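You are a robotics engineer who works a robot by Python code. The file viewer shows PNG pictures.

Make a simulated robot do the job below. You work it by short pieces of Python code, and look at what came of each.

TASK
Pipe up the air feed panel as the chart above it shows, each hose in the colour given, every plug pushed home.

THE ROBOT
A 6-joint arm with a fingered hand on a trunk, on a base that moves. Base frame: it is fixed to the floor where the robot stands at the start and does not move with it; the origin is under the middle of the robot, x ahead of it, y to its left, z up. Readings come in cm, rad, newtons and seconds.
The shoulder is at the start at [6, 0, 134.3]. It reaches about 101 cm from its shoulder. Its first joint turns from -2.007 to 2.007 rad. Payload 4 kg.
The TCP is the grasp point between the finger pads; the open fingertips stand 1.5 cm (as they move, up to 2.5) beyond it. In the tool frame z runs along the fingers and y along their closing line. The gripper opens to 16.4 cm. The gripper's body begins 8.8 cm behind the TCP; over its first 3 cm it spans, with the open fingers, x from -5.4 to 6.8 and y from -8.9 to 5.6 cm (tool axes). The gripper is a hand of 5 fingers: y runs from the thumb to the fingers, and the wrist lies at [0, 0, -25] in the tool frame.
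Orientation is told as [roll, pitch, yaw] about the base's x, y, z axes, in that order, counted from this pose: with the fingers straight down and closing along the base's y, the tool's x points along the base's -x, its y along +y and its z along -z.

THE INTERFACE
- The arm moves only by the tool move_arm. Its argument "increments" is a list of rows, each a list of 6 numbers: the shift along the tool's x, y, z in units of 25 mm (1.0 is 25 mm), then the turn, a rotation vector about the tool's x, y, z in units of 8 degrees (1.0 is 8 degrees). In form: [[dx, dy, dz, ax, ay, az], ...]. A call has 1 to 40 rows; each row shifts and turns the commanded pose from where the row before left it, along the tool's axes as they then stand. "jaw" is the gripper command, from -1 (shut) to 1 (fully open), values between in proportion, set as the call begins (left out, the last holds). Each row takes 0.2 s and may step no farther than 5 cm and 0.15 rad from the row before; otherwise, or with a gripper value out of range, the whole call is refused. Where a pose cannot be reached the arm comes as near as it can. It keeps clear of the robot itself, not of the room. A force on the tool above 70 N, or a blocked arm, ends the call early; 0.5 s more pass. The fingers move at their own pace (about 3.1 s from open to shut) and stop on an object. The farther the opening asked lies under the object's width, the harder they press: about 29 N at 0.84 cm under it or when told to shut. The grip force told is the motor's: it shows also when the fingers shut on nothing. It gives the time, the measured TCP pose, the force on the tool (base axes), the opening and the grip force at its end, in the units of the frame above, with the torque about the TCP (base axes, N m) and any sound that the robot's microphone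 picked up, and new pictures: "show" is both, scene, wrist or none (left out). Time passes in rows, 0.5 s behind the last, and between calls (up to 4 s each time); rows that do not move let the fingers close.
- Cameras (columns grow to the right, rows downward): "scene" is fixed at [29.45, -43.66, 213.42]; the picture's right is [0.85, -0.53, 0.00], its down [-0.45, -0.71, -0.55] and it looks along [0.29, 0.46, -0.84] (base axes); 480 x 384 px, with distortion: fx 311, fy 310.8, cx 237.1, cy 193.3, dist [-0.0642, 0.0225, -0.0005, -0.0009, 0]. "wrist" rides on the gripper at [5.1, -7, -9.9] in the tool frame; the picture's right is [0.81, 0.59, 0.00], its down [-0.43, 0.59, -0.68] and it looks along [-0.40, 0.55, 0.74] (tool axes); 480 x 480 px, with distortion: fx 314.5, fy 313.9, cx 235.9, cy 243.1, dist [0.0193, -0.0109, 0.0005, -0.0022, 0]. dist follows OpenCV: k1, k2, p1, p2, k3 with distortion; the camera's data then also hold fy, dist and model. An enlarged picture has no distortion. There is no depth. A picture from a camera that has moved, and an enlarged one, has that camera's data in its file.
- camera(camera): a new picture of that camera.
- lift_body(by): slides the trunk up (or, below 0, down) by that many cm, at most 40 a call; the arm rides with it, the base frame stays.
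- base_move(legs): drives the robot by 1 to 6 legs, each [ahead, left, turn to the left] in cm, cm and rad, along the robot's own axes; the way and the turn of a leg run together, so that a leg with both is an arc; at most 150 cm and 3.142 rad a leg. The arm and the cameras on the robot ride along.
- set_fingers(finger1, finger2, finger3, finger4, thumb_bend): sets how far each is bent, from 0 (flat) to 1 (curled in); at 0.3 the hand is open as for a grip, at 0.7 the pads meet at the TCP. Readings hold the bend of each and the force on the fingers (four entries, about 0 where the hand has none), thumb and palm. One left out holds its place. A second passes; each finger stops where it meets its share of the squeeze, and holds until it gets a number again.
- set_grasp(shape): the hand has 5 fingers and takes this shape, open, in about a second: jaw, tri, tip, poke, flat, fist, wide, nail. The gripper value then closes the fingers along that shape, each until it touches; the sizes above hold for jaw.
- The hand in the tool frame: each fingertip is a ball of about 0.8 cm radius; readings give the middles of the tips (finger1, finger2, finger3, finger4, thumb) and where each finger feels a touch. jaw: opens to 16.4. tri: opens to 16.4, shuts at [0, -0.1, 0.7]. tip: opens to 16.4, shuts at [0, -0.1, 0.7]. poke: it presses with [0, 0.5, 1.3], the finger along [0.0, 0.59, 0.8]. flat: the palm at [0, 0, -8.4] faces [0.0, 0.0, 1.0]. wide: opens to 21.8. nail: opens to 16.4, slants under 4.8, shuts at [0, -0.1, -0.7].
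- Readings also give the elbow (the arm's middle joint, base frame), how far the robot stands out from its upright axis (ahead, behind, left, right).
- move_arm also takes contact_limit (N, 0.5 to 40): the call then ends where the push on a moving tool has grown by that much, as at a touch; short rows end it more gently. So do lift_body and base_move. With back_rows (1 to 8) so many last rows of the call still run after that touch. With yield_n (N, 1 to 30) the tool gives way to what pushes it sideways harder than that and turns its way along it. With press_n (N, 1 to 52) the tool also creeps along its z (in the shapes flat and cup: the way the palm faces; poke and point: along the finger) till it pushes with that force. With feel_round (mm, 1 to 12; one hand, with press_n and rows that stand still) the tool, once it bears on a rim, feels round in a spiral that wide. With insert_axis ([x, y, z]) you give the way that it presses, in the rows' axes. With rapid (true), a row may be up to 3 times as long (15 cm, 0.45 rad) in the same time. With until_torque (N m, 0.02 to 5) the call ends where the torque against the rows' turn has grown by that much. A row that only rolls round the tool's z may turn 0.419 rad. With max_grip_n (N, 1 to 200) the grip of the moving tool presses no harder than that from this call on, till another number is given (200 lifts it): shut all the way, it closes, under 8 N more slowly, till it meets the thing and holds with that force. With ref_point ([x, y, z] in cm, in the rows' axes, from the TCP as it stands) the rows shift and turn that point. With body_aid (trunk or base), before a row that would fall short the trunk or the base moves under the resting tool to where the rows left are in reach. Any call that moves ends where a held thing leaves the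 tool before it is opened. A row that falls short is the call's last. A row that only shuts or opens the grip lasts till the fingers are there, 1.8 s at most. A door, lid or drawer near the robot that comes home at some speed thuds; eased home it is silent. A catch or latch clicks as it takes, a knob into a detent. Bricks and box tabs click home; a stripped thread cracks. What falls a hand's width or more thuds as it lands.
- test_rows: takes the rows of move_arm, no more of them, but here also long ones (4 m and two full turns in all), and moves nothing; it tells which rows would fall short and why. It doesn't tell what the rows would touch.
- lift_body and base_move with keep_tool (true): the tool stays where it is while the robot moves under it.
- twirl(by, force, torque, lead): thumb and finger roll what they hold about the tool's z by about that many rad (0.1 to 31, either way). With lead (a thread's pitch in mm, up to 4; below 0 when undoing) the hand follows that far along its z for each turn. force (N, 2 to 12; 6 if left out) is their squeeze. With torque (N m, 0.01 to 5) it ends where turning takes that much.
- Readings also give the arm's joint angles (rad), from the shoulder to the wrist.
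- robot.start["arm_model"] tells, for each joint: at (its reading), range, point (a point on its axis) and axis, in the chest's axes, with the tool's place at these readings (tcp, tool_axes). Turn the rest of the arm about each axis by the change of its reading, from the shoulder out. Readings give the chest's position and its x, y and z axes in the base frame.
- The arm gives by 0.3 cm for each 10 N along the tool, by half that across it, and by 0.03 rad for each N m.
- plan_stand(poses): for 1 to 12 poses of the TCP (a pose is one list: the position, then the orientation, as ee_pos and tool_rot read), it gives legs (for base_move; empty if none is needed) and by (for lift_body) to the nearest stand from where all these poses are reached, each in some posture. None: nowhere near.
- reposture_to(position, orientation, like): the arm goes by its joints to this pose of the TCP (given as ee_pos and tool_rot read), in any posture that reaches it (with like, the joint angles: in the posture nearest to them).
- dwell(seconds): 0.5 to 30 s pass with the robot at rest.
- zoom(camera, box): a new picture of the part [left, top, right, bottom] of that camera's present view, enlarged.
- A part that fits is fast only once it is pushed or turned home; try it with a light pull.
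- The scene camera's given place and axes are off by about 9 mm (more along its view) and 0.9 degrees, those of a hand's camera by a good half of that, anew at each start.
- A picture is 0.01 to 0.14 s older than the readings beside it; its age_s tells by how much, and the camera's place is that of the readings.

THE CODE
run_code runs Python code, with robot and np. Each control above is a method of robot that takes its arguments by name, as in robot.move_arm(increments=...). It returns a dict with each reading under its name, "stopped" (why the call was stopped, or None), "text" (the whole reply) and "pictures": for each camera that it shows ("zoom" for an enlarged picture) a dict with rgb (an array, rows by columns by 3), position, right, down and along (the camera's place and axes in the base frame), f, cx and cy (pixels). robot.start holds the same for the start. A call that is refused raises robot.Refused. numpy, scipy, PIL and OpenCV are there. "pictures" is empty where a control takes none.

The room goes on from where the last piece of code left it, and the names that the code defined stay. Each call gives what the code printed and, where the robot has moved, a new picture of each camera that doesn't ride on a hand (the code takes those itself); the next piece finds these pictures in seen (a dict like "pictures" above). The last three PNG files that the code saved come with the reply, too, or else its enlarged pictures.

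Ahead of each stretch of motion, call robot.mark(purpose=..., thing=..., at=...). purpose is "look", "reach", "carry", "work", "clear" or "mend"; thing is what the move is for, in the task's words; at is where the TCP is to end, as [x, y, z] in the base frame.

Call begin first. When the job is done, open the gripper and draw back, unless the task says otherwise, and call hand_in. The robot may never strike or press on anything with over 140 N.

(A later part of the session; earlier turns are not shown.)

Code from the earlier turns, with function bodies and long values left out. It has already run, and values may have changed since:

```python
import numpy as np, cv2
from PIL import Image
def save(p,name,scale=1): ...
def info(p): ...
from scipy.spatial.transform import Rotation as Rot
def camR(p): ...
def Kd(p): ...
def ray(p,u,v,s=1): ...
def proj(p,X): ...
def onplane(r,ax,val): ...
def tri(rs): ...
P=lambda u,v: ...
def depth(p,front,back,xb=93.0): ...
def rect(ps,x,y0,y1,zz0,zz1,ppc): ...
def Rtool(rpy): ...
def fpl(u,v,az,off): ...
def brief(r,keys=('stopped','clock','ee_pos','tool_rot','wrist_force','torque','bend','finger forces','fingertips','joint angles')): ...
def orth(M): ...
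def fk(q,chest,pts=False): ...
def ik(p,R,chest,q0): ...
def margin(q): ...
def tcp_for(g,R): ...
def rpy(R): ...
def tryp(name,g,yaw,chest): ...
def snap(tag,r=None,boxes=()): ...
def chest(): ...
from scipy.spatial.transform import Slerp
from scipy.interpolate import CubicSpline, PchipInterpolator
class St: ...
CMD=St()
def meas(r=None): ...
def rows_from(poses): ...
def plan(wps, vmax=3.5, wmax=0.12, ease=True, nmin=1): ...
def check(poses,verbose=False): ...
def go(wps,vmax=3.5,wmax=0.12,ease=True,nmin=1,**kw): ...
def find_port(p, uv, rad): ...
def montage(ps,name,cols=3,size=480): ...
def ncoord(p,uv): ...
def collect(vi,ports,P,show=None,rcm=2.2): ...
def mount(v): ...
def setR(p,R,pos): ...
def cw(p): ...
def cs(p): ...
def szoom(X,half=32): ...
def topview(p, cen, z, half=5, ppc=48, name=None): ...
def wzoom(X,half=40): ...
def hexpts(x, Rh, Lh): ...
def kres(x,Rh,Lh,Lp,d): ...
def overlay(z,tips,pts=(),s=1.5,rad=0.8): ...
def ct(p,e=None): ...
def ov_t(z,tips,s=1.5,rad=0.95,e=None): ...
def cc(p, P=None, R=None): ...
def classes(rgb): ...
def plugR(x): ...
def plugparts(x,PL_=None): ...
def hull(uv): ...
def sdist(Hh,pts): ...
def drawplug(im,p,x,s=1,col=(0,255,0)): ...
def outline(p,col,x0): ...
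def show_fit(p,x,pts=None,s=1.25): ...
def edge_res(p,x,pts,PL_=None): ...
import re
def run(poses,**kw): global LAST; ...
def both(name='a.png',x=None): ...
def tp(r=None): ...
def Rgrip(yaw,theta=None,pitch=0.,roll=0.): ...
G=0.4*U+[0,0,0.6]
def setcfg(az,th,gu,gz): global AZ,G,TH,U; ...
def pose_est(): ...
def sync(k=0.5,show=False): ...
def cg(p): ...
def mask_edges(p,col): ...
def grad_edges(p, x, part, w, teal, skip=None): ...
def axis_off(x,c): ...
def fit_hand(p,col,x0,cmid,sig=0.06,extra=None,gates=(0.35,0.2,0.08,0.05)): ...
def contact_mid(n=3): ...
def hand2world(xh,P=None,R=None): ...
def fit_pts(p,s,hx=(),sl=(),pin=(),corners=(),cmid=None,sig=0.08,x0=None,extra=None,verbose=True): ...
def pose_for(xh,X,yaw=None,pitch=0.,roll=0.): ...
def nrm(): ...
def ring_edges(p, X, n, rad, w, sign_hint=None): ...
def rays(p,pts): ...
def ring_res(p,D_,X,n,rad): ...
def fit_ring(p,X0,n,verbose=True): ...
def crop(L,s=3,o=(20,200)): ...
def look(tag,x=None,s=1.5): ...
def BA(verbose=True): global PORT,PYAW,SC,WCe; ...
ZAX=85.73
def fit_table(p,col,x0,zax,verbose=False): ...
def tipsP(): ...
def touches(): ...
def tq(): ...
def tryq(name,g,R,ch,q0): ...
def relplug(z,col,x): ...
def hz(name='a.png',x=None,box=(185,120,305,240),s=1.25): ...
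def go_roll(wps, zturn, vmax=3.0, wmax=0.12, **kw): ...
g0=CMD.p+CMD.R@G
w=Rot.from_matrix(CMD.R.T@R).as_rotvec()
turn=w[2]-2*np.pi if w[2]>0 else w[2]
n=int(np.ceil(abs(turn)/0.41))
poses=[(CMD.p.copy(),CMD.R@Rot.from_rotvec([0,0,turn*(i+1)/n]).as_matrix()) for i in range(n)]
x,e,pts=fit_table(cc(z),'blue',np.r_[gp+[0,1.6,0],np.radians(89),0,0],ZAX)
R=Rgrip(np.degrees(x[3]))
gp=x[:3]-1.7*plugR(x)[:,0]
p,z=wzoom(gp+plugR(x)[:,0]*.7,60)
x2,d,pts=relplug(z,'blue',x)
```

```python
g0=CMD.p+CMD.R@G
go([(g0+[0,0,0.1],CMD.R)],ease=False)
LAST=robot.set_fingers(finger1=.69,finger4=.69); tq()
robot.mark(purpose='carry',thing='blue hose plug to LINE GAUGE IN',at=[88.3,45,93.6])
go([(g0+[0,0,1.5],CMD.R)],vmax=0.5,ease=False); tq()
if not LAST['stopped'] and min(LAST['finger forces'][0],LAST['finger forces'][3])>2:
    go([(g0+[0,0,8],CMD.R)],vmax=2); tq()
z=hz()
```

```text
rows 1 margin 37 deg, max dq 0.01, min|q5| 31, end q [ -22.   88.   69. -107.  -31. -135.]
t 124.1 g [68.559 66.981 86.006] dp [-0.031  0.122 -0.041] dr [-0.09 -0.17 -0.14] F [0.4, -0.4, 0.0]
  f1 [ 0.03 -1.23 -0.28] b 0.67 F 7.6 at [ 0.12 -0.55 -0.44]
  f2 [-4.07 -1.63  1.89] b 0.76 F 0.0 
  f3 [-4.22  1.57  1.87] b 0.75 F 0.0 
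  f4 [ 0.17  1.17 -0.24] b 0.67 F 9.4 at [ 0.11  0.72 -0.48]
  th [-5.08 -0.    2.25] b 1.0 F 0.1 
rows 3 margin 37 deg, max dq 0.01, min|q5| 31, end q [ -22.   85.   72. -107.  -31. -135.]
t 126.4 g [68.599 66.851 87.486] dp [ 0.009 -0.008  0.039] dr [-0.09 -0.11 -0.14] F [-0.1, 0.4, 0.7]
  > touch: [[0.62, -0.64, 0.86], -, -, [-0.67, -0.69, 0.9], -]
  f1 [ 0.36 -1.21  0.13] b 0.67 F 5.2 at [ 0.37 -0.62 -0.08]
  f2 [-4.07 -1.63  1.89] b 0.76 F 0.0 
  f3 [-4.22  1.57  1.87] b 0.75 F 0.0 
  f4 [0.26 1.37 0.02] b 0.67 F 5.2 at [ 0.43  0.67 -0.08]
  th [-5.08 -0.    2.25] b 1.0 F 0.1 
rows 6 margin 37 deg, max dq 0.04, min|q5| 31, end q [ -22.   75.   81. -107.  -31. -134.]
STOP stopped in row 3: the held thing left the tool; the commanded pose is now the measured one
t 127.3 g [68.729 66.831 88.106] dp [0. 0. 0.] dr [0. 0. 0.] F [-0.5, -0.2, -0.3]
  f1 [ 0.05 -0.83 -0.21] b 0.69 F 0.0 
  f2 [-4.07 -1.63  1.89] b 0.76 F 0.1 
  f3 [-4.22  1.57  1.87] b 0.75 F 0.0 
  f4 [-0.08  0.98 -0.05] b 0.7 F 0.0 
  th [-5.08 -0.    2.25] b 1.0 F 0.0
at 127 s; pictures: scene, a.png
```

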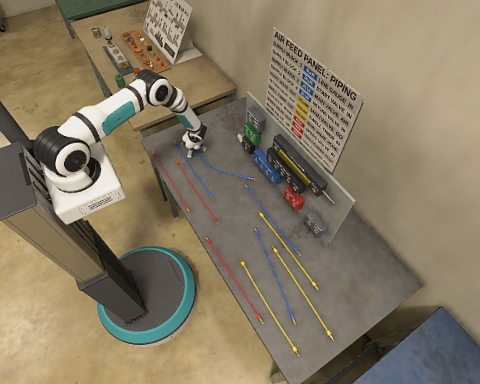

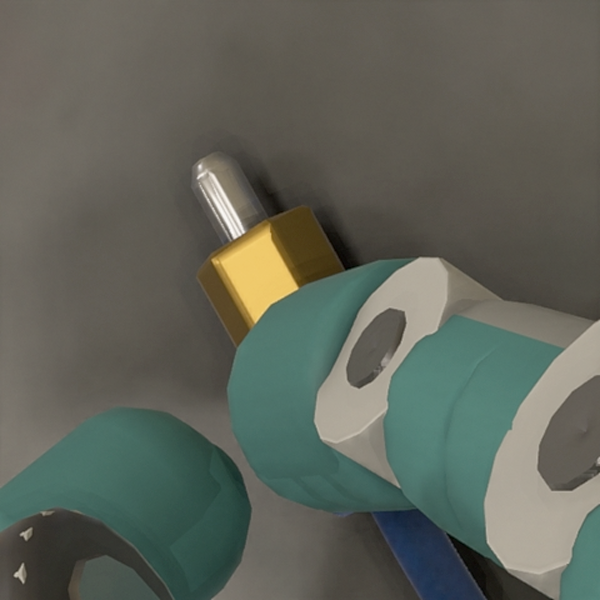

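```python
robot.mark(purpose='mend',thing='blue hose plug (slid from the pinch)',at=[68.6,66.9,86])
LAST=robot.set_fingers(finger1=.63,finger4=.63); tp(); sync(0.5)
p,z=wzoom(gp+plugR(x)[:,0]*.7,60); x,d,pts=relplug(z,'blue',x)
R=Rgrip(np.degrees(x[3])); gp=x[:3]-1.75*plugR(x)[:,0]
go([([gp[0],gp[1],86.8],R)],vmax=1,max_grip_n=11); sync(0.5)
go([([gp[0],gp[1],86.02],R)],vmax=0.3,ease=False,contact_limit=2.5); sync(0.4); tq()
p,z=wzoom(gp+plugR(x)[:,0]*.7,60); x2,d,pts=relplug(z,'blue',x)
if abs(d[1])<0.3:
    LAST=robot.set_fingers(finger1=.685,finger4=.685); tq()
    LAST=robot.dwell(seconds=0.5); tq()
z=hz()
```

```text
f1 r2.20 s-0.00 z0.71 b0.63 F0.0 | f2 r2.64 s-0.10 z-3.16 b0.76 F0.0 | f3 r2.72 s-0.03 z-3.22 b0.75 F0.1 | f4 r2.14 s0.07 z0.75 b0.63 F0.0 | th r-2.75 s0.00 z-4.00 b1.00 F0.0
hex front rel G [ 2.105 -0.461 -2.379] dyaw -0.4 e 0.0034000060622356833
rows 2 margin 38 deg, max dq 0.04, min|q5| 31, end q [ -22.   87.   69. -108.  -31. -134.]
t 129.0 g [69.049 67.171 86.846] dp [-0.094  0.001  0.047] dr [-0.09 -0.06  0.3 ] F [0.8, -0.2, 0.5]
rows 3 margin 38 deg, max dq 0.02, min|q5| 31, end q [ -22.   88.   68. -108.  -31. -133.]
t 130.1 g [69.164 67.111 85.886] dp [ 0.016 -0.059 -0.133] dr [-0.14 -0.11 -0.17] F [0.0, 0.0, 0.2]
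  f1 [ 0.3  -2.09  0.21] b 0.63 F 0.2 
  f2 [-4.07 -1.63  1.89] b 0.76 F 0.1 
  f3 [-4.22  1.57  1.87] b 0.75 F 0.0 
  f4 [0.3  2.08 0.15] b 0.63 F 0.0 
  th [-5.22  0.06  2.35] b 1.0 F 0.0 
hex front rel G [ 1.838  0.065 -0.246] dyaw 0.1 e 0.006922468267662431
  f1 [ 0.22 -1.26 -0.03] b 0.67 F 1.0 at [ 0.19 -1.23 -0.8 ]
  f2 [-4.07 -1.63  1.89] b 0.76 F 0.1 
  f3 [-4.22  1.57  1.87] b 0.75 F 0.0 
  f4 [ 0.28  1.47 -0.11] b 0.66 F 4.2 at [ 0.35  1.54 -1.08]
  th [-5.11  0.03  2.2 ] b 1.0 F 0.0 
  f1 [ 0.07 -1.03 -0.06] b 0.68 F 2.0 at [ 0.06 -0.68 -0.38]
  f2 [-4.07 -1.63  1.89] b 0.76 F 0.0 
  f3 [-4.22  1.57  1.87] b 0.75 F 0.1 
  f4 [ 0.28  1.47 -0.11] b 0.66 F 6.0 at [ 0.16  1.42 -0.95]
  th [-5.21 -0.08  2.33] b 1.0 F 0.0
at 132 s; pictures: scene, a.png
```

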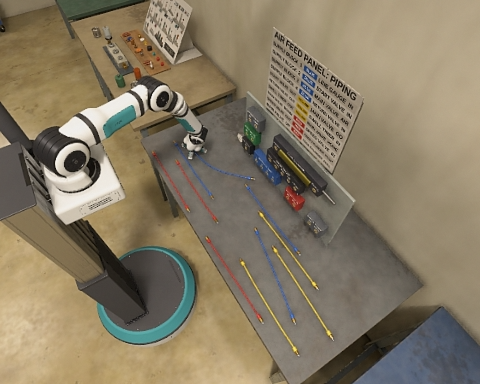

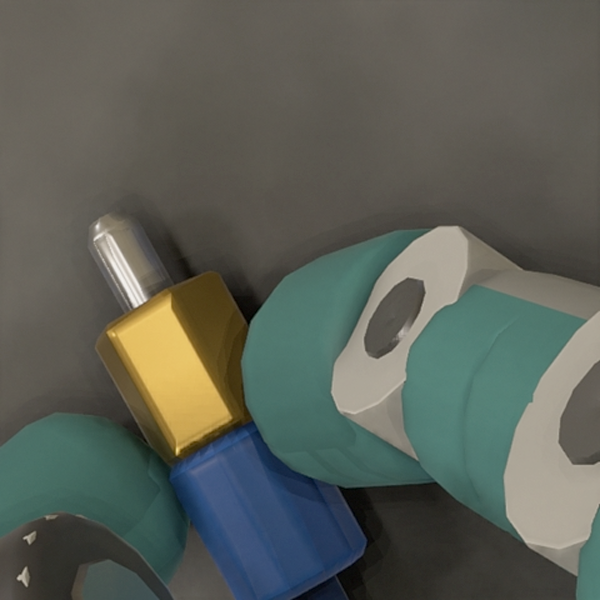

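```python
robot.mark(purpose='carry',thing='blue hose plug to LINE GAUGE IN',at=[88.3,45,93.6])
def ts(ids=(0,3)):
    T=tipsP();tt=touches();Rg=Rgrip(0)
    print('   '+' | '.join('%s %s b%.2f F%.1f %s'%(('f1','f2','f3','f4','th')[i],T[i],LAST['bend'][i],LAST['finger forces'][i],'' if tt[i] is None else (Rg@(np.array(tt[i])-G)).round(2)) for i in ids))
g0=CMD.p+CMD.R@G
go([(g0+[0,0,0.4],CMD.R)],vmax=0.2,ease=False); ts()
go([(g0+[0,0,1.5],CMD.R)],vmax=0.5,ease=False); ts()
LAST=robot.dwell(seconds=1.5); ts()
z=hz()
```

```text
rows 3 margin 39 deg, max dq 0.02, min|q5| 31, end q [ -22.   88.   68. -108.  -31. -133.]
t 133.1 g [69.175 67.121 86.336] dp [ 0.02   0.006 -0.039] dr [-0.14 -0.11 -0.23] F [0.4, -0.6, 1.3]
  > touch: [[0.55, -0.1, 1.08], -, -, [-0.71, -0.14, 0.89], -]
   f1 [ 0.02 -1.22 -0.11] b0.68 F0.4 [ 0.03 -0.55 -0.55] | f4 [-0.02  1.37 -0.26] b0.66 F0.5 [-0.04  0.71 -0.37]
rows 3 margin 38 deg, max dq 0.01, min|q5| 31, end q [ -22.   86.   71. -107.  -31. -134.]
STOP stopped in row 3: the held thing left the tool; the commanded pose is now the measured one
t 134.1 g [69.143 67.141 86.875] dp [0. 0. 0.] dr [0. 0. 0.] F [-0.7, 0.2, -0.1]
   f1 [-0.02 -1.25 -0.05] b0.68 F0.1  | f4 [-0.14  1.3  -0.29] b0.67 F0.1 
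   f1 [-0.02 -1.25 -0.05] b0.68 F0.1  | f4 [-0.14  1.3  -0.29] b0.67 F0.2
at 136 s; pictures: scene, a.png
```

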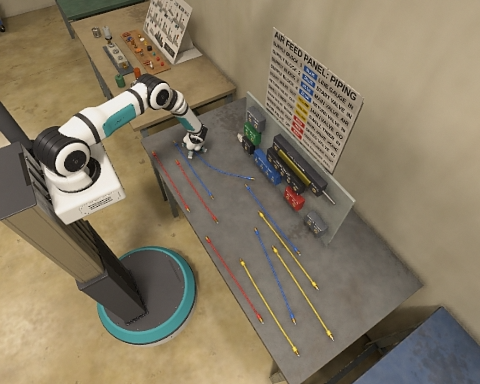

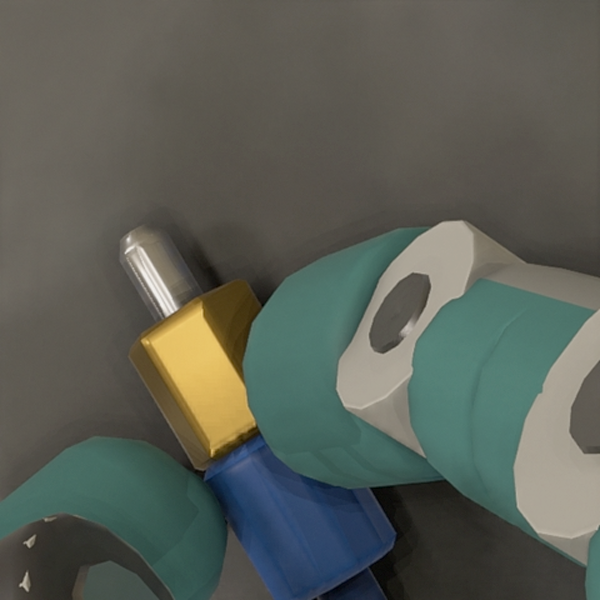

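```python
robot.mark(purpose='mend',thing='blue hose plug (grip with more travel)',at=[69.1,67.1,86.1])
LAST=robot.set_fingers(finger1=.63,finger4=.63); sync(0.5)
p,z=wzoom(gp+plugR(x)[:,0]*.7,60); x,d,pts=relplug(z,'blue',x)
R=Rgrip(np.degrees(x[3])); gp=x[:3]-1.8*plugR(x)[:,0]
go([([gp[0],gp[1],86.1],R)],vmax=0.3,ease=False,contact_limit=2.5,max_grip_n=22); sync(0.4); ts()
p,z=wzoom(gp+plugR(x)[:,0]*.7,60); x2,d,pts=relplug(z,'blue',x)
if abs(d[1])<0.3:
    LAST=robot.set_fingers(finger1=.715,finger4=.715); ts()
    LAST=robot.dwell(seconds=0.5); ts()
    robot.mark(purpose='carry',thing='blue hose plug to LINE GAUGE IN',at=[88.3,45,93.6])
    g0=CMD.p+CMD.R@G
    go([(g0+[0,0,1.0],CMD.R)],vmax=0.3,ease=False); ts()
    LAST=robot.dwell(seconds=1); ts()
z=hz()
```

```text
hex front rel G [ 1.638  0.138 -1.098] dyaw 0.6 e 0.009340226621046941
rows 3 margin 38 deg, max dq 0.01, min|q5| 31, end q [ -22.   88.   68. -108.  -31. -134.]
t 138.0 g [69.016 67.061 86.016] dp [-0.021  0.103 -0.083] dr [-0.14 -0.   -0.08] F [-0.8, 0.0, 0.9]
   f1 [ 0.38 -2.16  0.05] b0.63 F0.1  | f4 [0.32 2.08 0.19] b0.63 F0.0 
hex front rel G [ 1.731 -0.035 -0.354] dyaw 0.6 e 0.006113080659600088
   f1 [ 0.19 -1.22 -0.23] b0.66 F6.9 [ 0.25 -0.91 -0.67] | f4 [ 0.14  1.3  -0.24] b0.66 F6.3 [ 0.19  0.83 -0.58]
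   f1 [ 0.19 -1.22 -0.23] b0.66 F6.2 [ 0.21 -0.78 -0.65] | f4 [ 0.2   1.18 -0.24] b0.66 F8.4 [ 0.33  0.89 -0.66]
rows 4 margin 38 deg, max dq 0.01, min|q5| 31, end q [ -22.   87.   70. -108.  -31. -134.]
t 141.0 g [68.908 66.941 87.015] dp [-0.11  -0.045 -0.067] dr [-0.2 -0.  -0.2] F [0.4, 0.8, 1.4]
  > touch: [[0.38, 0.08, 1.19], -, -, [-0.27, 0.08, 1.32], -]
   f1 [-0.09 -0.82 -0.23] b0.69 F1.3 [-0.07 -0.38 -0.74] | f4 [-0.06  0.76 -0.4 ] b0.69 F1.1 [-0.    0.27 -0.85]
   f1 [-0.07 -0.67 -0.38] b0.69 F3.1 [ 0.03 -0.33 -0.86] | f4 [-0.17  0.72 -0.52] b0.69 F2.9 [-0.12  0.13 -0.95]
at 142 s; pictures: scene, a.png
```

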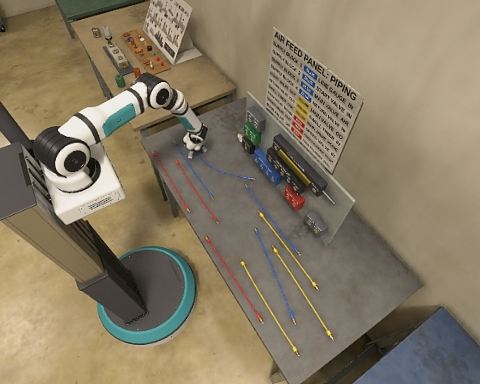

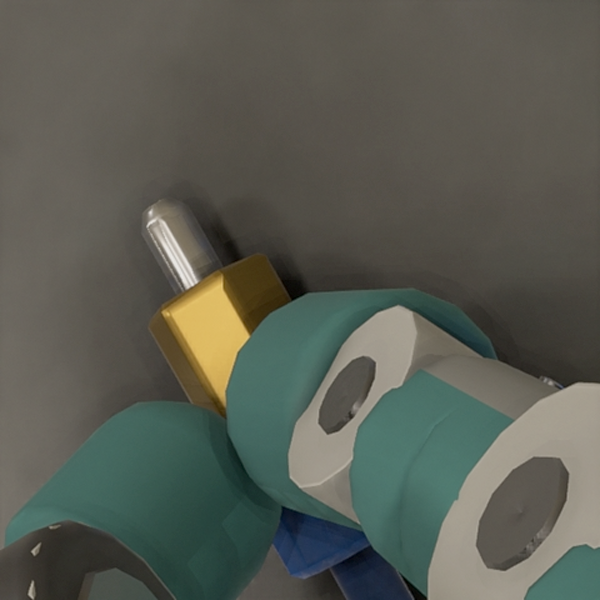

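```python
robot.mark(purpose='mend',thing='blue hose plug (grip clear of the table)',at=[69.1,67.1,86.3])
LAST=robot.set_fingers(finger1=.63,finger4=.63); LAST=robot.dwell(seconds=0.5); ts(); sync(0.5,True)
p,z=wzoom(gp+plugR(x)[:,0]*.7,60); x,d,pts=relplug(z,'blue',x)
R=Rgrip(np.degrees(x[3])); gp=x[:3]-1.8*plugR(x)[:,0]
go([([gp[0],gp[1],86.33],R)],vmax=0.3,ease=False,contact_limit=2.5); sync(0.4,True); ts()
p,z=wzoom(gp+plugR(x)[:,0]*.7,60); x2,d,pts=relplug(z,'blue',x)
if abs(d[1])<0.3:
    LAST=robot.set_fingers(finger1=.70,finger4=.70); ts(); print(LAST['text'].split('mean force')[1][:30])
    LAST=robot.dwell(seconds=0.5); ts(); print(LAST['text'].split('mean force')[1][:30])
z=hz()
```

```text
f1 [ 0.39 -2.25  0.16] b0.62 F0.0  | f4 [ 0.33  2.31 -0.02] b0.61 F0.1 
est-cmd [-0.01   0.025 -0.037] [-0.135 -0.121 -0.102] [0.068 0.1   0.228]
hex front rel G [ 1.799 -0.078 -1.319] dyaw 0.2 e 0.0038138078518142665
rows 3 margin 38 deg, max dq 0.01, min|q5| 31, end q [ -22.   88.   69. -108.  -31. -134.]
t 144.9 g [69.057 66.951 86.275] dp [-0.009 -0.011 -0.053] dr [-0.2  -0.06 -0.26] F [-0.6, -0.2, 1.1]
est-cmd [-0.009 -0.011 -0.053] [ 0.108 -0.113 -0.058] [0.123 0.144 0.211]
   f1 [ 0.32 -2.1   0.15] b0.63 F0.0  | f4 [0.34 2.16 0.12] b0.63 F0.0 
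hex front rel G [ 1.772  0.056 -0.578] dyaw 0.1 e 0.006071937817586921
   f1 [ 0.11 -1.12 -0.29] b0.67 F5.7 [ 0.09 -0.52 -0.51] | f4 [ 0.18  1.17 -0.31] b0.66 F5.8 [ 0.2   0.68 -0.62]
: [-0.18, -0.28, 1.42]
torque:
   f1 [ 0.05 -1.   -0.29] b0.67 F7.8 [ 0.19 -0.62 -0.49] | f4 [ 0.18  1.17 -0.31] b0.67 F7.9 [ 0.13  0.68 -0.47]
: [-0.5, -1.01, 5.04]
torque:
at 147 s; pictures: scene, a.png
```

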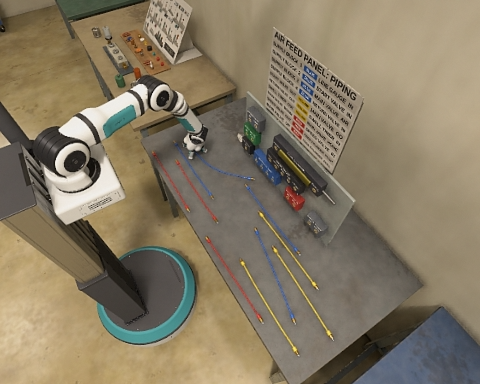

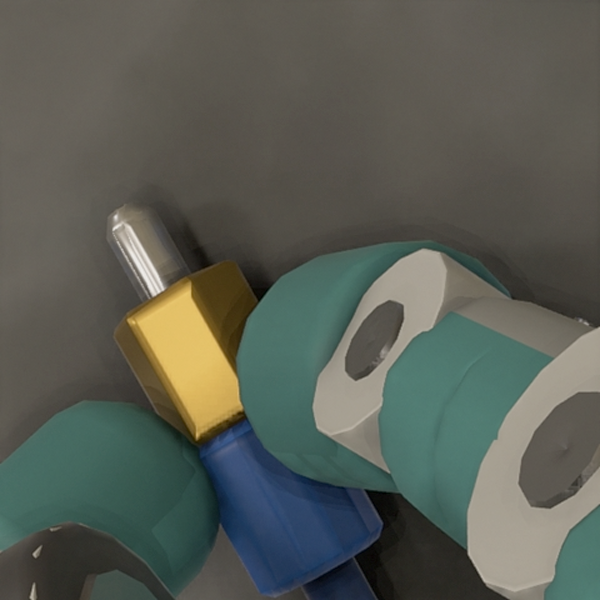

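```python
robot.mark(purpose='carry',thing='blue hose plug to LINE GAUGE IN',at=[88.3,45,93.6])
g0=CMD.p+CMD.R@G
go([(g0+[0,0,2.0],CMD.R)],vmax=1.0,ease=False); ts()
LAST=robot.dwell(seconds=1); ts()
z=hz()
```

```text
rows 2 margin 38 deg, max dq 0.03, min|q5| 31, end q [ -22.   85.   72. -108.  -31. -134.]
STOP stopped in row 2: the held thing left the tool; the commanded pose is now the measured one
t 147.7 g [69.247 66.89  87.923] dp [0. 0. 0.] dr [0. 0. 0.] F [0.4, -0.5, -0.5]
   f1 [-0.11 -0.84 -0.02] b0.70 F0.0  | f4 [-0.05  0.86 -0.16] b0.70 F0.1 
   f1 [-0.11 -0.84 -0.02] b0.70 F0.1  | f4 [-0.05  0.86 -0.16] b0.70 F0.1
at 149 s; pictures: scene, a.png
```

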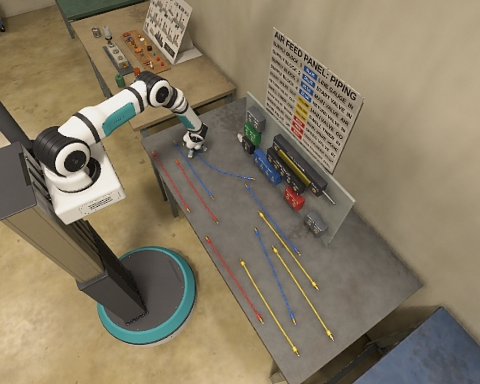

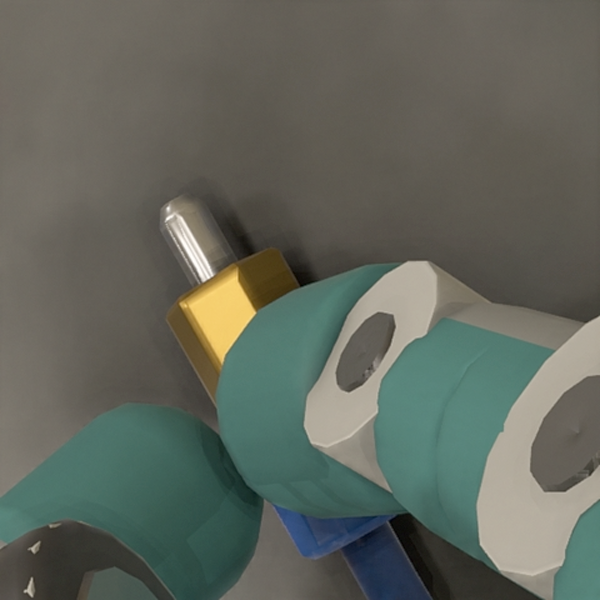

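```python
robot.mark(purpose='mend',thing='blue hose plug (grip low, lift slowly)',at=[69.1,67.1,86.05])
LAST=robot.set_fingers(finger1=.63,finger4=.63); sync(0.6)
p,z=wzoom(gp+plugR(x)[:,0]*.7,60); x,d,pts=relplug(z,'blue',x)
R=Rgrip(np.degrees(x[3])); gp=x[:3]-1.8*plugR(x)[:,0]
go([([gp[0],gp[1],86.7],R)],vmax=0.7,ease=False,max_grip_n=200); sync(0.5)
go([([gp[0],gp[1],86.05],R)],vmax=0.3,ease=False,contact_limit=2.5); sync(0.4); ts()
p,z=wzoom(gp+plugR(x)[:,0]*.7,60); x2,d,pts=relplug(z,'blue',x)
def quiet(fn,*a,**k):
    import io,contextlib
    with contextlib.redirect_stdout(io.StringIO()): return fn(*a,**k)
def mf():
    m=re.search(r'mean force: (.*)',LAST['text']); return np.array(eval(m.group(1))) if m else np.array(LAST['wrist_force'])
def step(dg,still=2,**kw):
    p=CMD.p+np.array(dg,float); return quiet(run,[(p,CMD.R.copy())]*(1+still),**kw)
if abs(d[1])<0.3:
    LAST=robot.set_fingers(finger1=.70,finger4=.70); ts(); print(mf())
    for i in range(6):
        step([0,0,0.1]); ts(); print(i,mf(),LAST['stopped'])
        if LAST['stopped']: break
z=hz()
```

```text
hex front rel G [ 1.849  0.016 -2.138] dyaw -0.4 e 0.005440659679515636
rows 2 margin 38 deg, max dq 0.02, min|q5| 31, end q [ -22.   87.   69. -108.  -31. -134.]
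t 150.6 g [69.087 66.983 86.799] dp [-0.048  0.08   0.097] dr [ 0.14 -0.06  0.12] F [0.0, 0.6, -0.7]
rows 3 margin 38 deg, max dq 0.02, min|q5| 31, end q [ -22.   88.   68. -108.  -31. -134.]
t 151.5 g [69.137 67.023 85.949] dp [ 0.002  0.12  -0.103] dr [ 0.14 -0.06  0.12] F [-0.6, -0.2, 0.0]
   f1 [ 0.34 -2.04  0.17] b0.63 F0.0  | f4 [0.29 2.13 0.21] b0.63 F0.0 
hex front rel G [ 1.705  0.049 -0.28 ] dyaw -0.2 e 0.006947385054206036
   f1 [ 0.12 -1.13 -0.34] b0.66 F7.0 [ 0.08 -0.58 -0.52] | f4 [ 0.16  1.19 -0.39] b0.66 F11.0 [ 0.17  0.84 -0.73]
[-0.34 -0.4   3.31]
   f1 [ 0.06 -1.19 -0.25] b0.66 F9.5 [ 0.14 -0.7  -0.6 ] | f4 [ 0.12  1.22 -0.33] b0.67 F9.2 [ 0.04  0.59 -0.36]
0 [-1.35  0.37  5.45] None
   f1 [ 0.13 -1.26 -0.36] b0.66 F7.8 [ 0.07 -0.7  -0.52] | f4 [ 0.11  1.1  -0.23] b0.67 F8.7 [ 0.07  0.63 -0.37]
1 [-0.78  0.68  3.74] None
   f1 [ 0.41 -1.44 -0.22] b0.65 F6.1 [ 0.37 -0.82 -0.42] | f4 [-0.2   0.69 -0.06] b0.70 F6.5 [ 0.06  0.15 -0.36]
2 [0.14 0.38 1.66] None
   f1 [ 0.26 -1.39 -0.18] b0.65 F6.4 [ 0.17 -0.9  -0.51] | f4 [-0.12  0.68 -0.2 ] b0.70 F7.0 [ 0.07  0.14 -0.38]
3 [ 0.05 -0.16  2.25] None
   f1 [ 0.26 -1.3  -0.23] b0.66 F5.4 [ 0.16 -0.78 -0.39] | f4 [-0.12  0.68 -0.2 ] b0.70 F5.7 [-0.17  0.2  -0.33]
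4 [-0.38  0.39  0.63] None
   f1 [ 0.26 -1.3  -0.23] b0.66 F5.3 [ 0.09 -0.8  -0.3 ] | f4 [-0.12  0.68 -0.2 ] b0.70 F5.3 [-0.08  0.2  -0.44]
5 [-0.26  0.19 -0.17] None
at 157 s; pictures: scene, a.png
```

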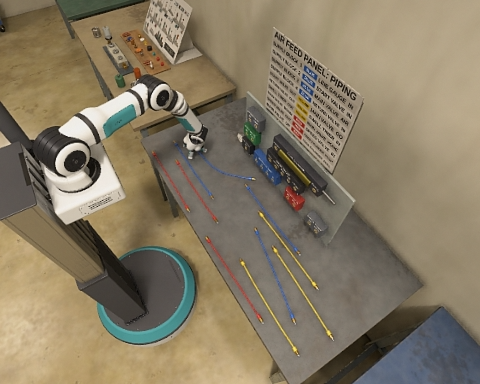

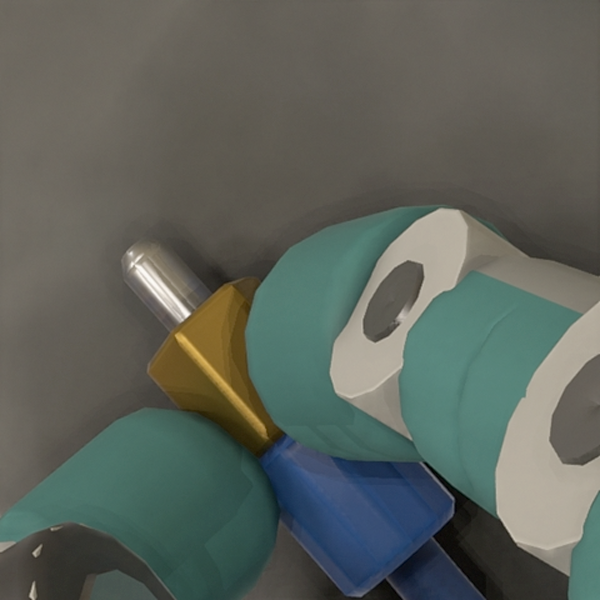

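```python
g0=CMD.p+CMD.R@G
robot.mark(purpose='carry',thing='blue hose plug for LINE GAUGE IN',at=list(map(float,CMD.p+[0,0,2.2])))
go([(g0+[0,0,2.2],CMD.R)],vmax=0.3)
ts(); tp()
p,z=wzoom(CMD.p+CMD.R@G,70); save(z['rgb'],'a.png') if True else None
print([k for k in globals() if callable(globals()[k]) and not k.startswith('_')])
```

```text
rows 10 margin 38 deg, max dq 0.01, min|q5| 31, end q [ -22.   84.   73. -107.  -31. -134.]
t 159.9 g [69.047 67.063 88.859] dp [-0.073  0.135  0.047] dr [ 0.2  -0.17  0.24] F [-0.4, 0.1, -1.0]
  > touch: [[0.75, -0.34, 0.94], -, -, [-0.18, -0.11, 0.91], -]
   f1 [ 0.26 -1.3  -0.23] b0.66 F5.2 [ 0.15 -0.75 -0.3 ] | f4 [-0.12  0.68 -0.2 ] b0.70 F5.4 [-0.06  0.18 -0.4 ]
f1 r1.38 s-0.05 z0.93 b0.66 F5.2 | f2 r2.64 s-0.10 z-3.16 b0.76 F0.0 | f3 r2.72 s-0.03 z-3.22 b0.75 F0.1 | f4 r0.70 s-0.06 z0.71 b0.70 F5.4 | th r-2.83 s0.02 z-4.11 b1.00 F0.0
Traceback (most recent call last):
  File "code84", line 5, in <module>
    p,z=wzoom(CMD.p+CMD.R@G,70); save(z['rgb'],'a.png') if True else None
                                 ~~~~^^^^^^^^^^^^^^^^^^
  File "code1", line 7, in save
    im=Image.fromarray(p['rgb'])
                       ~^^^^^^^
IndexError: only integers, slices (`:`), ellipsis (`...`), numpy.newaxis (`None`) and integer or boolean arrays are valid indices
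at 160 s; pictures: scene, 351_zoom.png
```

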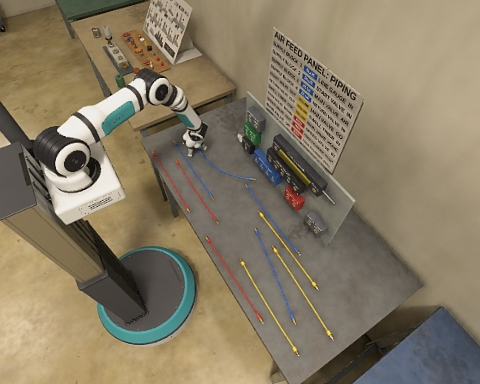

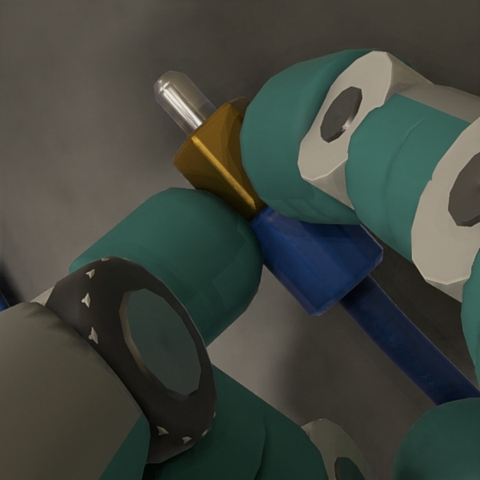

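```python
LAST=robot.set_fingers(finger2=0.55,finger3=0.55); ts((0,1,2,3)); print(LAST['wrist_force'])
for i in range(3):
    LAST=robot.dwell(seconds=1.0); ts((0,1,2,3)); print(LAST['wrist_force'],LAST['clock'])
p,z=wzoom(CMD.p+CMD.R@G,90)
```

```text
   f1 [ 0.26 -1.3  -0.23] b0.66 F5.2 [ 0.14 -0.78 -0.38] | f2 [-3.09 -0.91  1.63] b0.77 F0.1  | f3 [-3.14  1.06  1.62] b0.77 F0.0  | f4 [-0.12  0.68 -0.2 ] b0.70 F5.4 [-0.1   0.23 -0.41]
[0.1, -0.7, -0.5]
   f1 [ 0.26 -1.3  -0.23] b0.66 F5.2 [ 0.13 -0.79 -0.32] | f2 [-3.07 -0.9   1.49] b0.77 F0.1  | f3 [-2.98  1.    1.56] b0.77 F0.0  | f4 [-0.12  0.68 -0.2 ] b0.70 F5.3 [-0.07  0.26 -0.47]
[-0.2, -0.5, 0.0] 161.9
   f1 [ 0.26 -1.3  -0.23] b0.66 F5.2 [ 0.16 -0.82 -0.44] | f2 [-3.07 -0.9   1.49] b0.77 F0.0  | f3 [-2.98  1.    1.56] b0.77 F0.1  | f4 [-0.12  0.68 -0.2 ] b0.70 F5.3 [-0.06  0.2  -0.36]
[-0.4, 0.9, -1.0] 162.9
   f1 [ 0.26 -1.3  -0.23] b0.66 F5.2 [ 0.12 -0.83 -0.41] | f2 [-3.07 -0.9   1.49] b0.77 F0.0  | f3 [-2.98  1.    1.56] b0.77 F0.1  | f4 [-0.12  0.68 -0.2 ] b0.70 F5.3 [-0.04  0.21 -0.35]
[-0.9, -0.5, -0.1] 163.9
at 164 s; pictures: scene, 358_zoom.png
```

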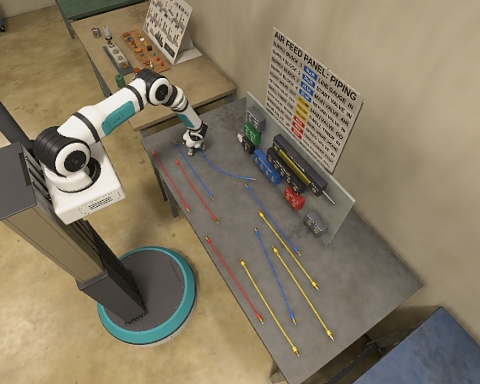

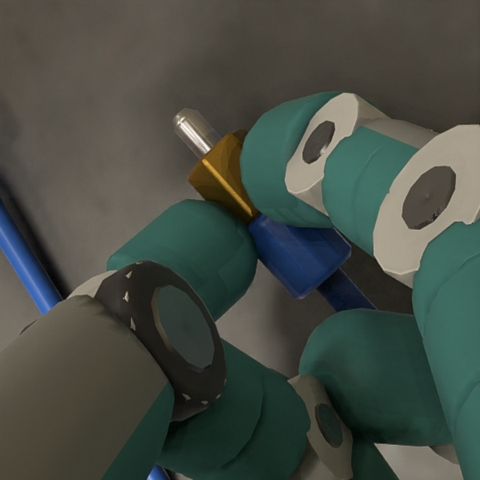

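```python
tp(); print(LAST['text'])
p=robot.camera(camera='wrist')['pictures']['wrist']; save(p,'w.png',2)
s=szoom(CMD.p+CMD.R@G+[0,-2,3],24); save(s,'s.png',1.5)
```

```text
f1 r1.38 s-0.05 z0.93 b0.66 F5.2 | f2 r1.70 s0.12 z-2.29 b0.77 F0.0 | f3 r1.66 s0.03 z-2.30 b0.77 F0.1 | f4 r0.70 s-0.06 z0.71 b0.70 F5.3 | th r-2.80 s-0.05 z-4.08 b1.00 F0.1
clock: 163.9
ee_pos: [69.19, 66.36, 89.17]
tool_rot: [-0.562, 0.003, -3.135]
wrist_force: [-0.9, -0.5, -0.1]
mean force: [-0.14, -0.06, -0.06]
torque: [0.0, -0.01, 0.01]
grip_width: 4.59
gripper_force: 5.0
shape: fingers
bend: [0.66, 0.77, 0.77, 0.7, 1.0]
finger forces: [5.2, 0.0, 0.1, 5.3, 0.1, 0.0]
fingertips: [[1.3, -0.47, 0.93], [0.9, 1.45, -2.29], [-1.0, 1.33, -2.3], [-0.68, -0.16, 0.71], [-0.05, 2.8, -4.08]]
touch: [[0.83, -0.25, 1.01], -, -, [-0.21, -0.15, 0.88], -]
joint angles: [-0.389, 1.454, 0.0, 1.279, -1.866, -0.541, -2.36]
elbow: [50.72, 45.22, 146.35]
trunk travel left (down, up): [-98.6, 0.4]
robot x, y, heading: [12.08, 31.95, 0.003]
stands out: [64.5, 33.5, 36.6, 30.9]
chest position: [12.18, 32.37, 145.83]
chest axes: [[1.0, -0.0028, -0.002], [0.0028, 1.0, -0.0019], [0.002, 0.0019, 1.0]]
at 164 s; pictures: w.png, s.png
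```

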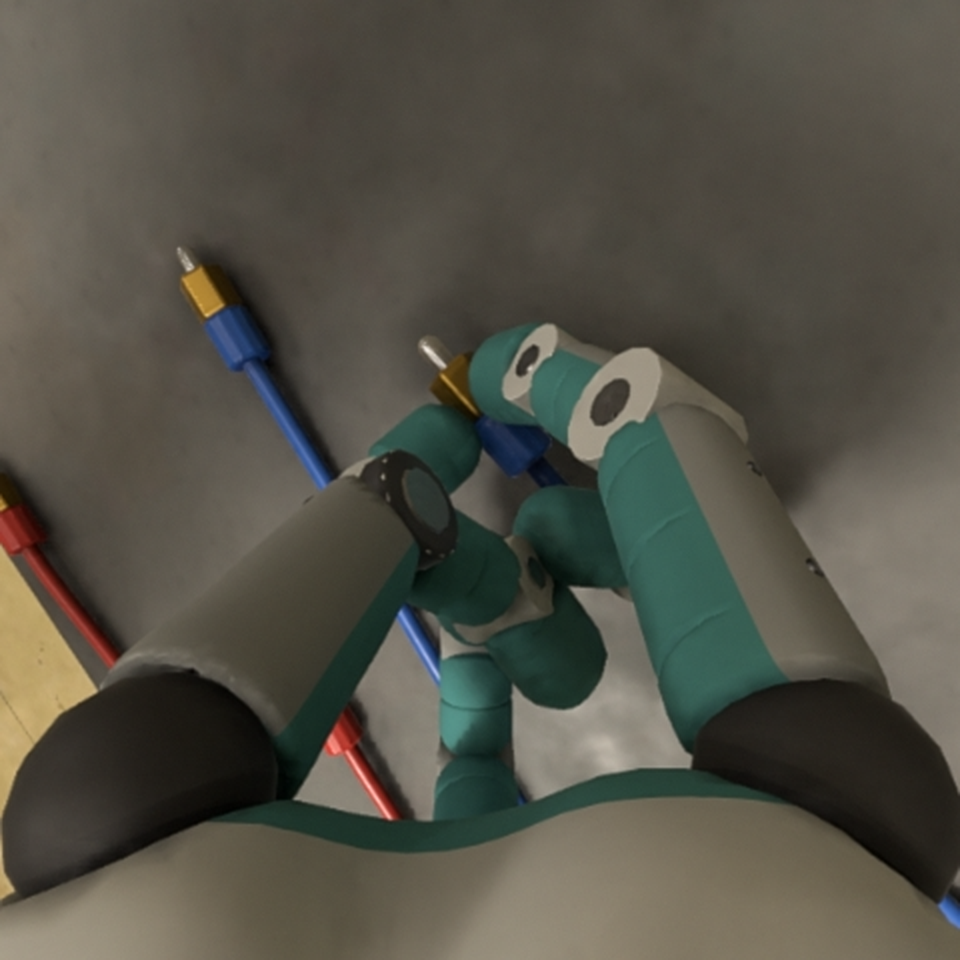

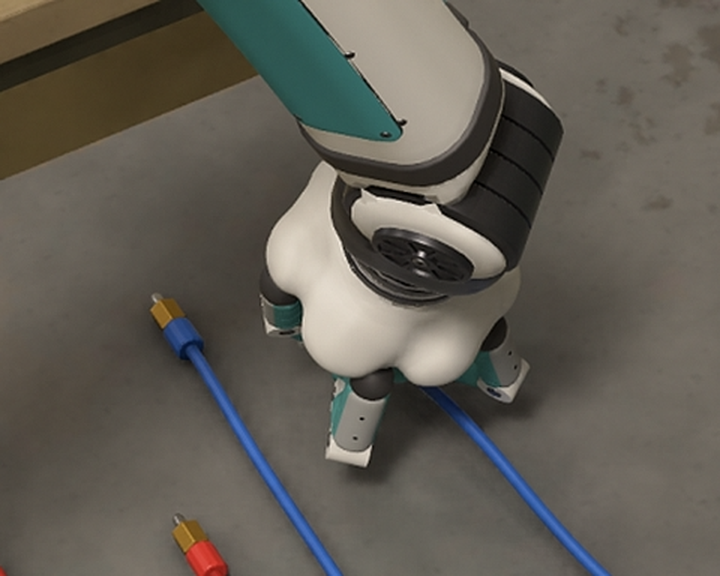

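```python
g0=CMD.p+CMD.R@G
robot.mark(purpose='mend',thing='blue hose plug for LINE GAUGE IN',at=list(map(float,CMD.p+[0,0,-2.4])))
go([(g0+[0,0,-2.45],CMD.R)],vmax=0.7); print(mf())
LAST=robot.set_fingers(finger1=0.6,finger4=0.6); ts((0,1,2,3))
go([(g0+[0,0,0.6],CMD.R)],vmax=1.2)
LAST=robot.set_grasp(shape='poke'); tp()
LAST=robot.set_fingers(finger1=0.6,finger4=0.6,thumb_bend=0.5); tp()
LAST=robot.dwell(seconds=1.5); tp(); print(LAST['clock'])
p=robot.camera(camera='wrist')['pictures']['wrist']; save(p,'w.png',2)
```

```text
rows 6 margin 38 deg, max dq 0.02, min|q5| 31, end q [ -22.   88.   69. -108.  -31. -134.]
t 165.4 g [69.069 66.963 86.48 ] dp [-0.053  0.035  0.117] dr [ 0.26 -0.34  0.13] F [-0.3, -0.1, 3.2]
  > touch: [[0.82, -0.27, 1.02], -, -, [-0.14, -0.19, 0.82], -]
[-0.3 -0.1  3.2]
   f1 [ 0.46 -2.76  0.15] b0.60 F0.1  | f2 [-2.67 -1.44 -0.17] b0.67 F0.2  | f3 [-2.54  1.37 -0.12] b0.67 F0.8 [-4.43  2.7  -1.34] | f4 [0.28 2.44 0.23] b0.61 F0.1 
rows 5 margin 38 deg, max dq 0.03, min|q5| 31, end q [ -22.   83.   74. -107.  -31. -134.]
STOP stopped in row 4: the held thing left the tool; the commanded pose is now the measured one
t 167.9 g [69.087 66.821 87.606] dp [0. 0. 0.] dr [0. 0. 0.] F [-0.5, -1.1, 5.0]
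  > touch: [-, [1.77, 3.03, 1.51], [-1.74, 3.12, 1.43], -, -]
f1 r2.54 s0.04 z-3.10 b0.76 F0.0 | f2 r2.79 s-0.01 z-3.34 b0.76 F0.1 | f3 r2.75 s0.07 z-3.17 b0.76 F0.1 | f4 r2.61 s-0.01 z-3.11 b0.76 F0.0 | th r-0.04 s-0.03 z0.70 b0.83 F0.0
f1 r0.90 s0.04 z-2.31 b0.80 F0.1 | f2 r2.74 s-0.08 z-3.16 b0.75 F0.1 | f3 r2.75 s0.07 z-3.17 b0.76 F0.1 | f4 r0.87 s-0.03 z-2.38 b0.80 F0.1 | th r4.74 s0.01 z1.13 b0.35 F0.1
f1 r2.14 s-0.06 z0.03 b0.67 F0.1 | f2 r2.74 s-0.08 z-3.16 b0.75 F0.0 | f3 r2.75 s0.07 z-3.17 b0.76 F0.0 | f4 r1.92 s0.02 z-0.13 b0.68 F0.1 | th r4.56 s0.03 z0.50 b0.50 F0.0
171.6
at 172 s; pictures: scene, w.png
```

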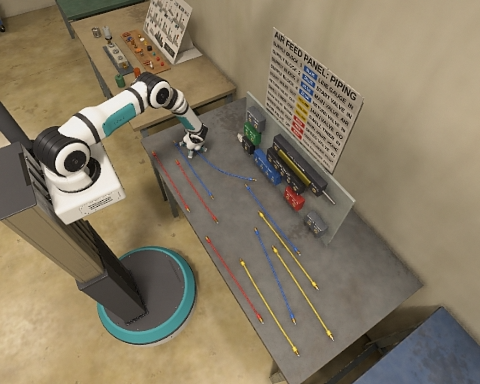

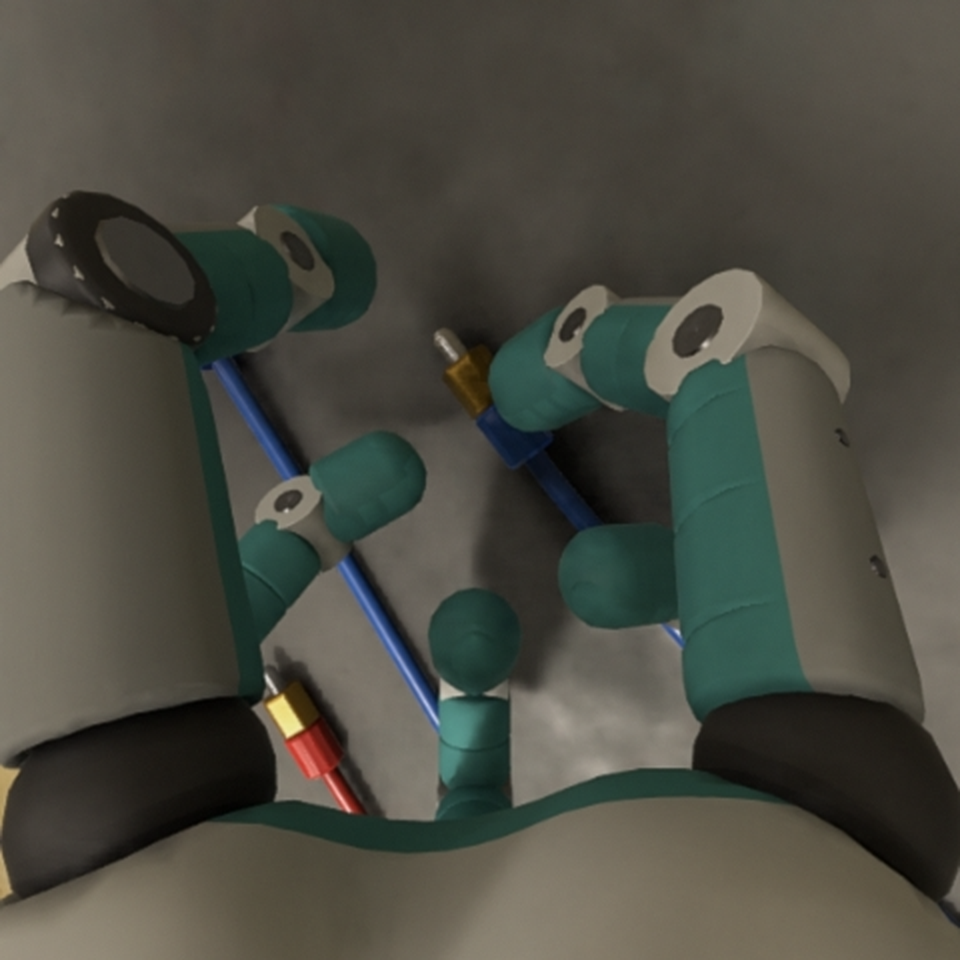

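```python
pm,p2,p3=pose_est(); print(pm-CMD.p,p2-CMD.p,p3-CMD.p)
CMD.R=Rgrip(90+0,32) if False else CMD.R
print(np.degrees(Rot.from_matrix(CMD.R@Rgrip(0).T).as_euler('xyz')))
x0=np.array([69.1,68.7,ZAX,np.radians(100),0,0])
p,z=wzoom(x0[:3]+[0,-1.3,0],60)
x,d,pts=relplug(z,'blue',x0); print(x[:3],np.degrees(x[3:]))
Image.fromarray(show_fit(cc(z),x,pts,1.5)).save('a.png'); tp(robot.camera(camera='wrist')) if False else None
```

```text
[-0.16 -0.03 -0.06] [-0.092 -0.067 -0.164] [0.034 0.139 0.137]
[-0.115  0.086 90.32 ]
hex front rel G [ 1.598 -0.037 -1.874] dyaw -1.2 e 0.0043547626058735404
[69.119 68.416 85.73 ] [98.793  0.     5.132]
at 172 s; pictures: a.png
```

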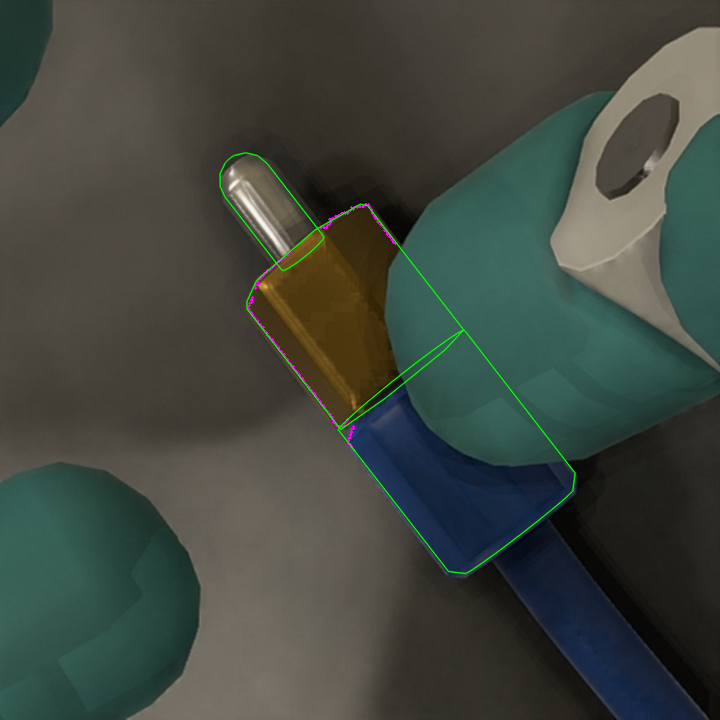

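```python
def pinch_lift(n=0.70):
    global LAST
    LAST=robot.set_fingers(finger1=n,finger4=n); ts(); print('  F',LAST['wrist_force'])
    for i in range(8):
        step([0,0,0.1],still=1); f=mf(); 
        print(i,'Fz %.1f'%f[2],end=''); ts()
        if f[2]<0.8 and i>=2: break
yaw=np.degrees(x[3]); a=plugR(x)[:,0]; gt=x[:3]-1.85*a; gt[2]=86.1
robot.mark(purpose='reach',thing='blue hose plug for LINE GAUGE IN',at=list(map(float,tcp_for(gt,Rgrip(yaw)))))
go([(gt,Rgrip(yaw))],vmax=0.6,wmax=0.06); tp(); ts()
p,z=wzoom(gt,60); x2,d,pts=relplug(z,'blue',x); Image.fromarray(show_fit(cc(z),x2,pts,1.5)).save('a.png')
```

```text
rows 5 margin 38 deg, max dq 0.06, min|q5| 31, end q [ -21.   90.   62. -119.  -36. -131.]
t 173.1 g [69.326 66.685 85.928] dp [-0.078  0.096 -0.173] dr [ 0.11 -0.16 -0.16] F [1.4, -0.2, -0.1]
f1 r2.80 s0.03 z0.69 b0.60 F0.0 | f2 r2.74 s-0.08 z-3.16 b0.75 F0.0 | f3 r2.75 s0.07 z-3.17 b0.76 F0.0 | f4 r2.83 s0.04 z0.66 b0.60 F0.0 | th r4.86 s0.02 z0.58 b0.50 F0.0
   f1 [ 0.45 -2.67  0.17] b0.60 F0.0  | f4 [0.49 2.68 0.24] b0.60 F0.0 
hex front rel G [ 1.819  0.005 -0.37 ] dyaw -0.3 e 0.010746014158735712
at 173 s; pictures: scene, a.png
```

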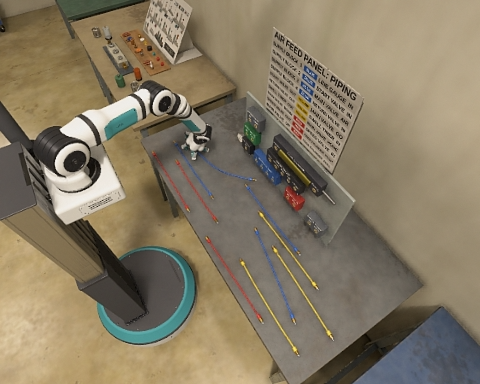

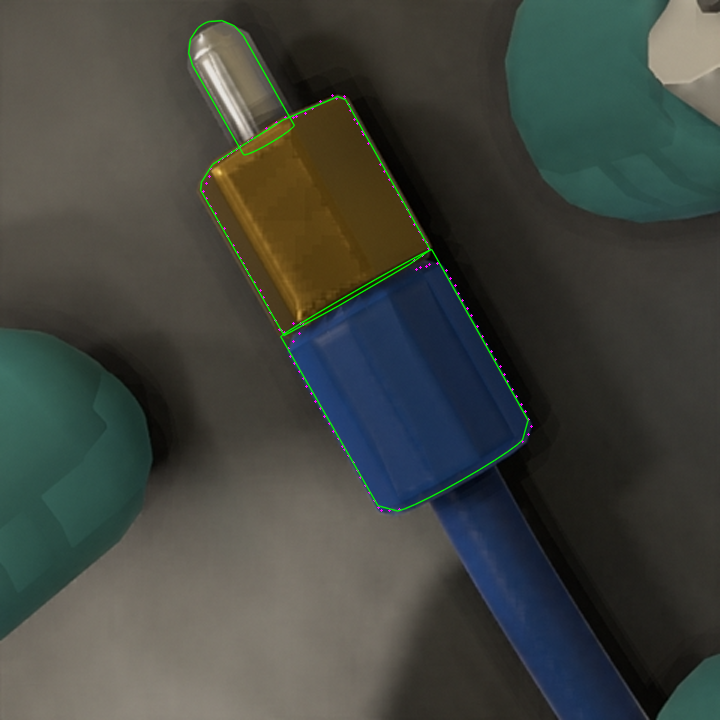

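```python
robot.mark(purpose='carry',thing='blue hose plug for LINE GAUGE IN',at=list(map(float,CMD.p+[0,0,4])))
pinch_lift(0.70)
p,z=wzoom(CMD.p+CMD.R@G,70)
```

```text
f1 [ 0.23 -1.31 -0.37] b0.65 F6.7 [ 0.28 -1.21 -0.98] | f4 [ 0.2   1.28 -0.25] b0.66 F6.0 [ 0.25  1.16 -0.85]
  F [-1.1, 0.4, 10.1]
0 Fz 3.7   f1 [ 0.03 -1.31 -0.48] b0.66 F6.8 [ 0.12 -1.11 -0.98] | f4 [ 0.14  1.16 -0.31] b0.67 F3.8 [ 0.02  0.59 -0.34]
1 Fz 1.1   f1 [ 0.09 -1.2  -0.44] b0.66 F3.7 [-0.04 -0.74 -0.67] | f4 [-0.03  1.08 -0.17] b0.68 F3.1 [-0.06  0.57 -0.38]
2 Fz 0.8   f1 [ 0.   -1.18 -0.31] b0.67 F2.8 [-0.   -0.52 -0.57] | f4 [-0.1   1.18 -0.19] b0.68 F2.7 [-0.03  0.65 -0.39]
3 Fz -1.0   f1 [ 0.   -1.18 -0.31] b0.67 F2.4 [-0.04 -0.5  -0.61] | f4 [-0.1   1.18 -0.19] b0.68 F2.5 [-0.01  0.61 -0.49]
at 177 s; pictures: scene, 383_zoom.png
```

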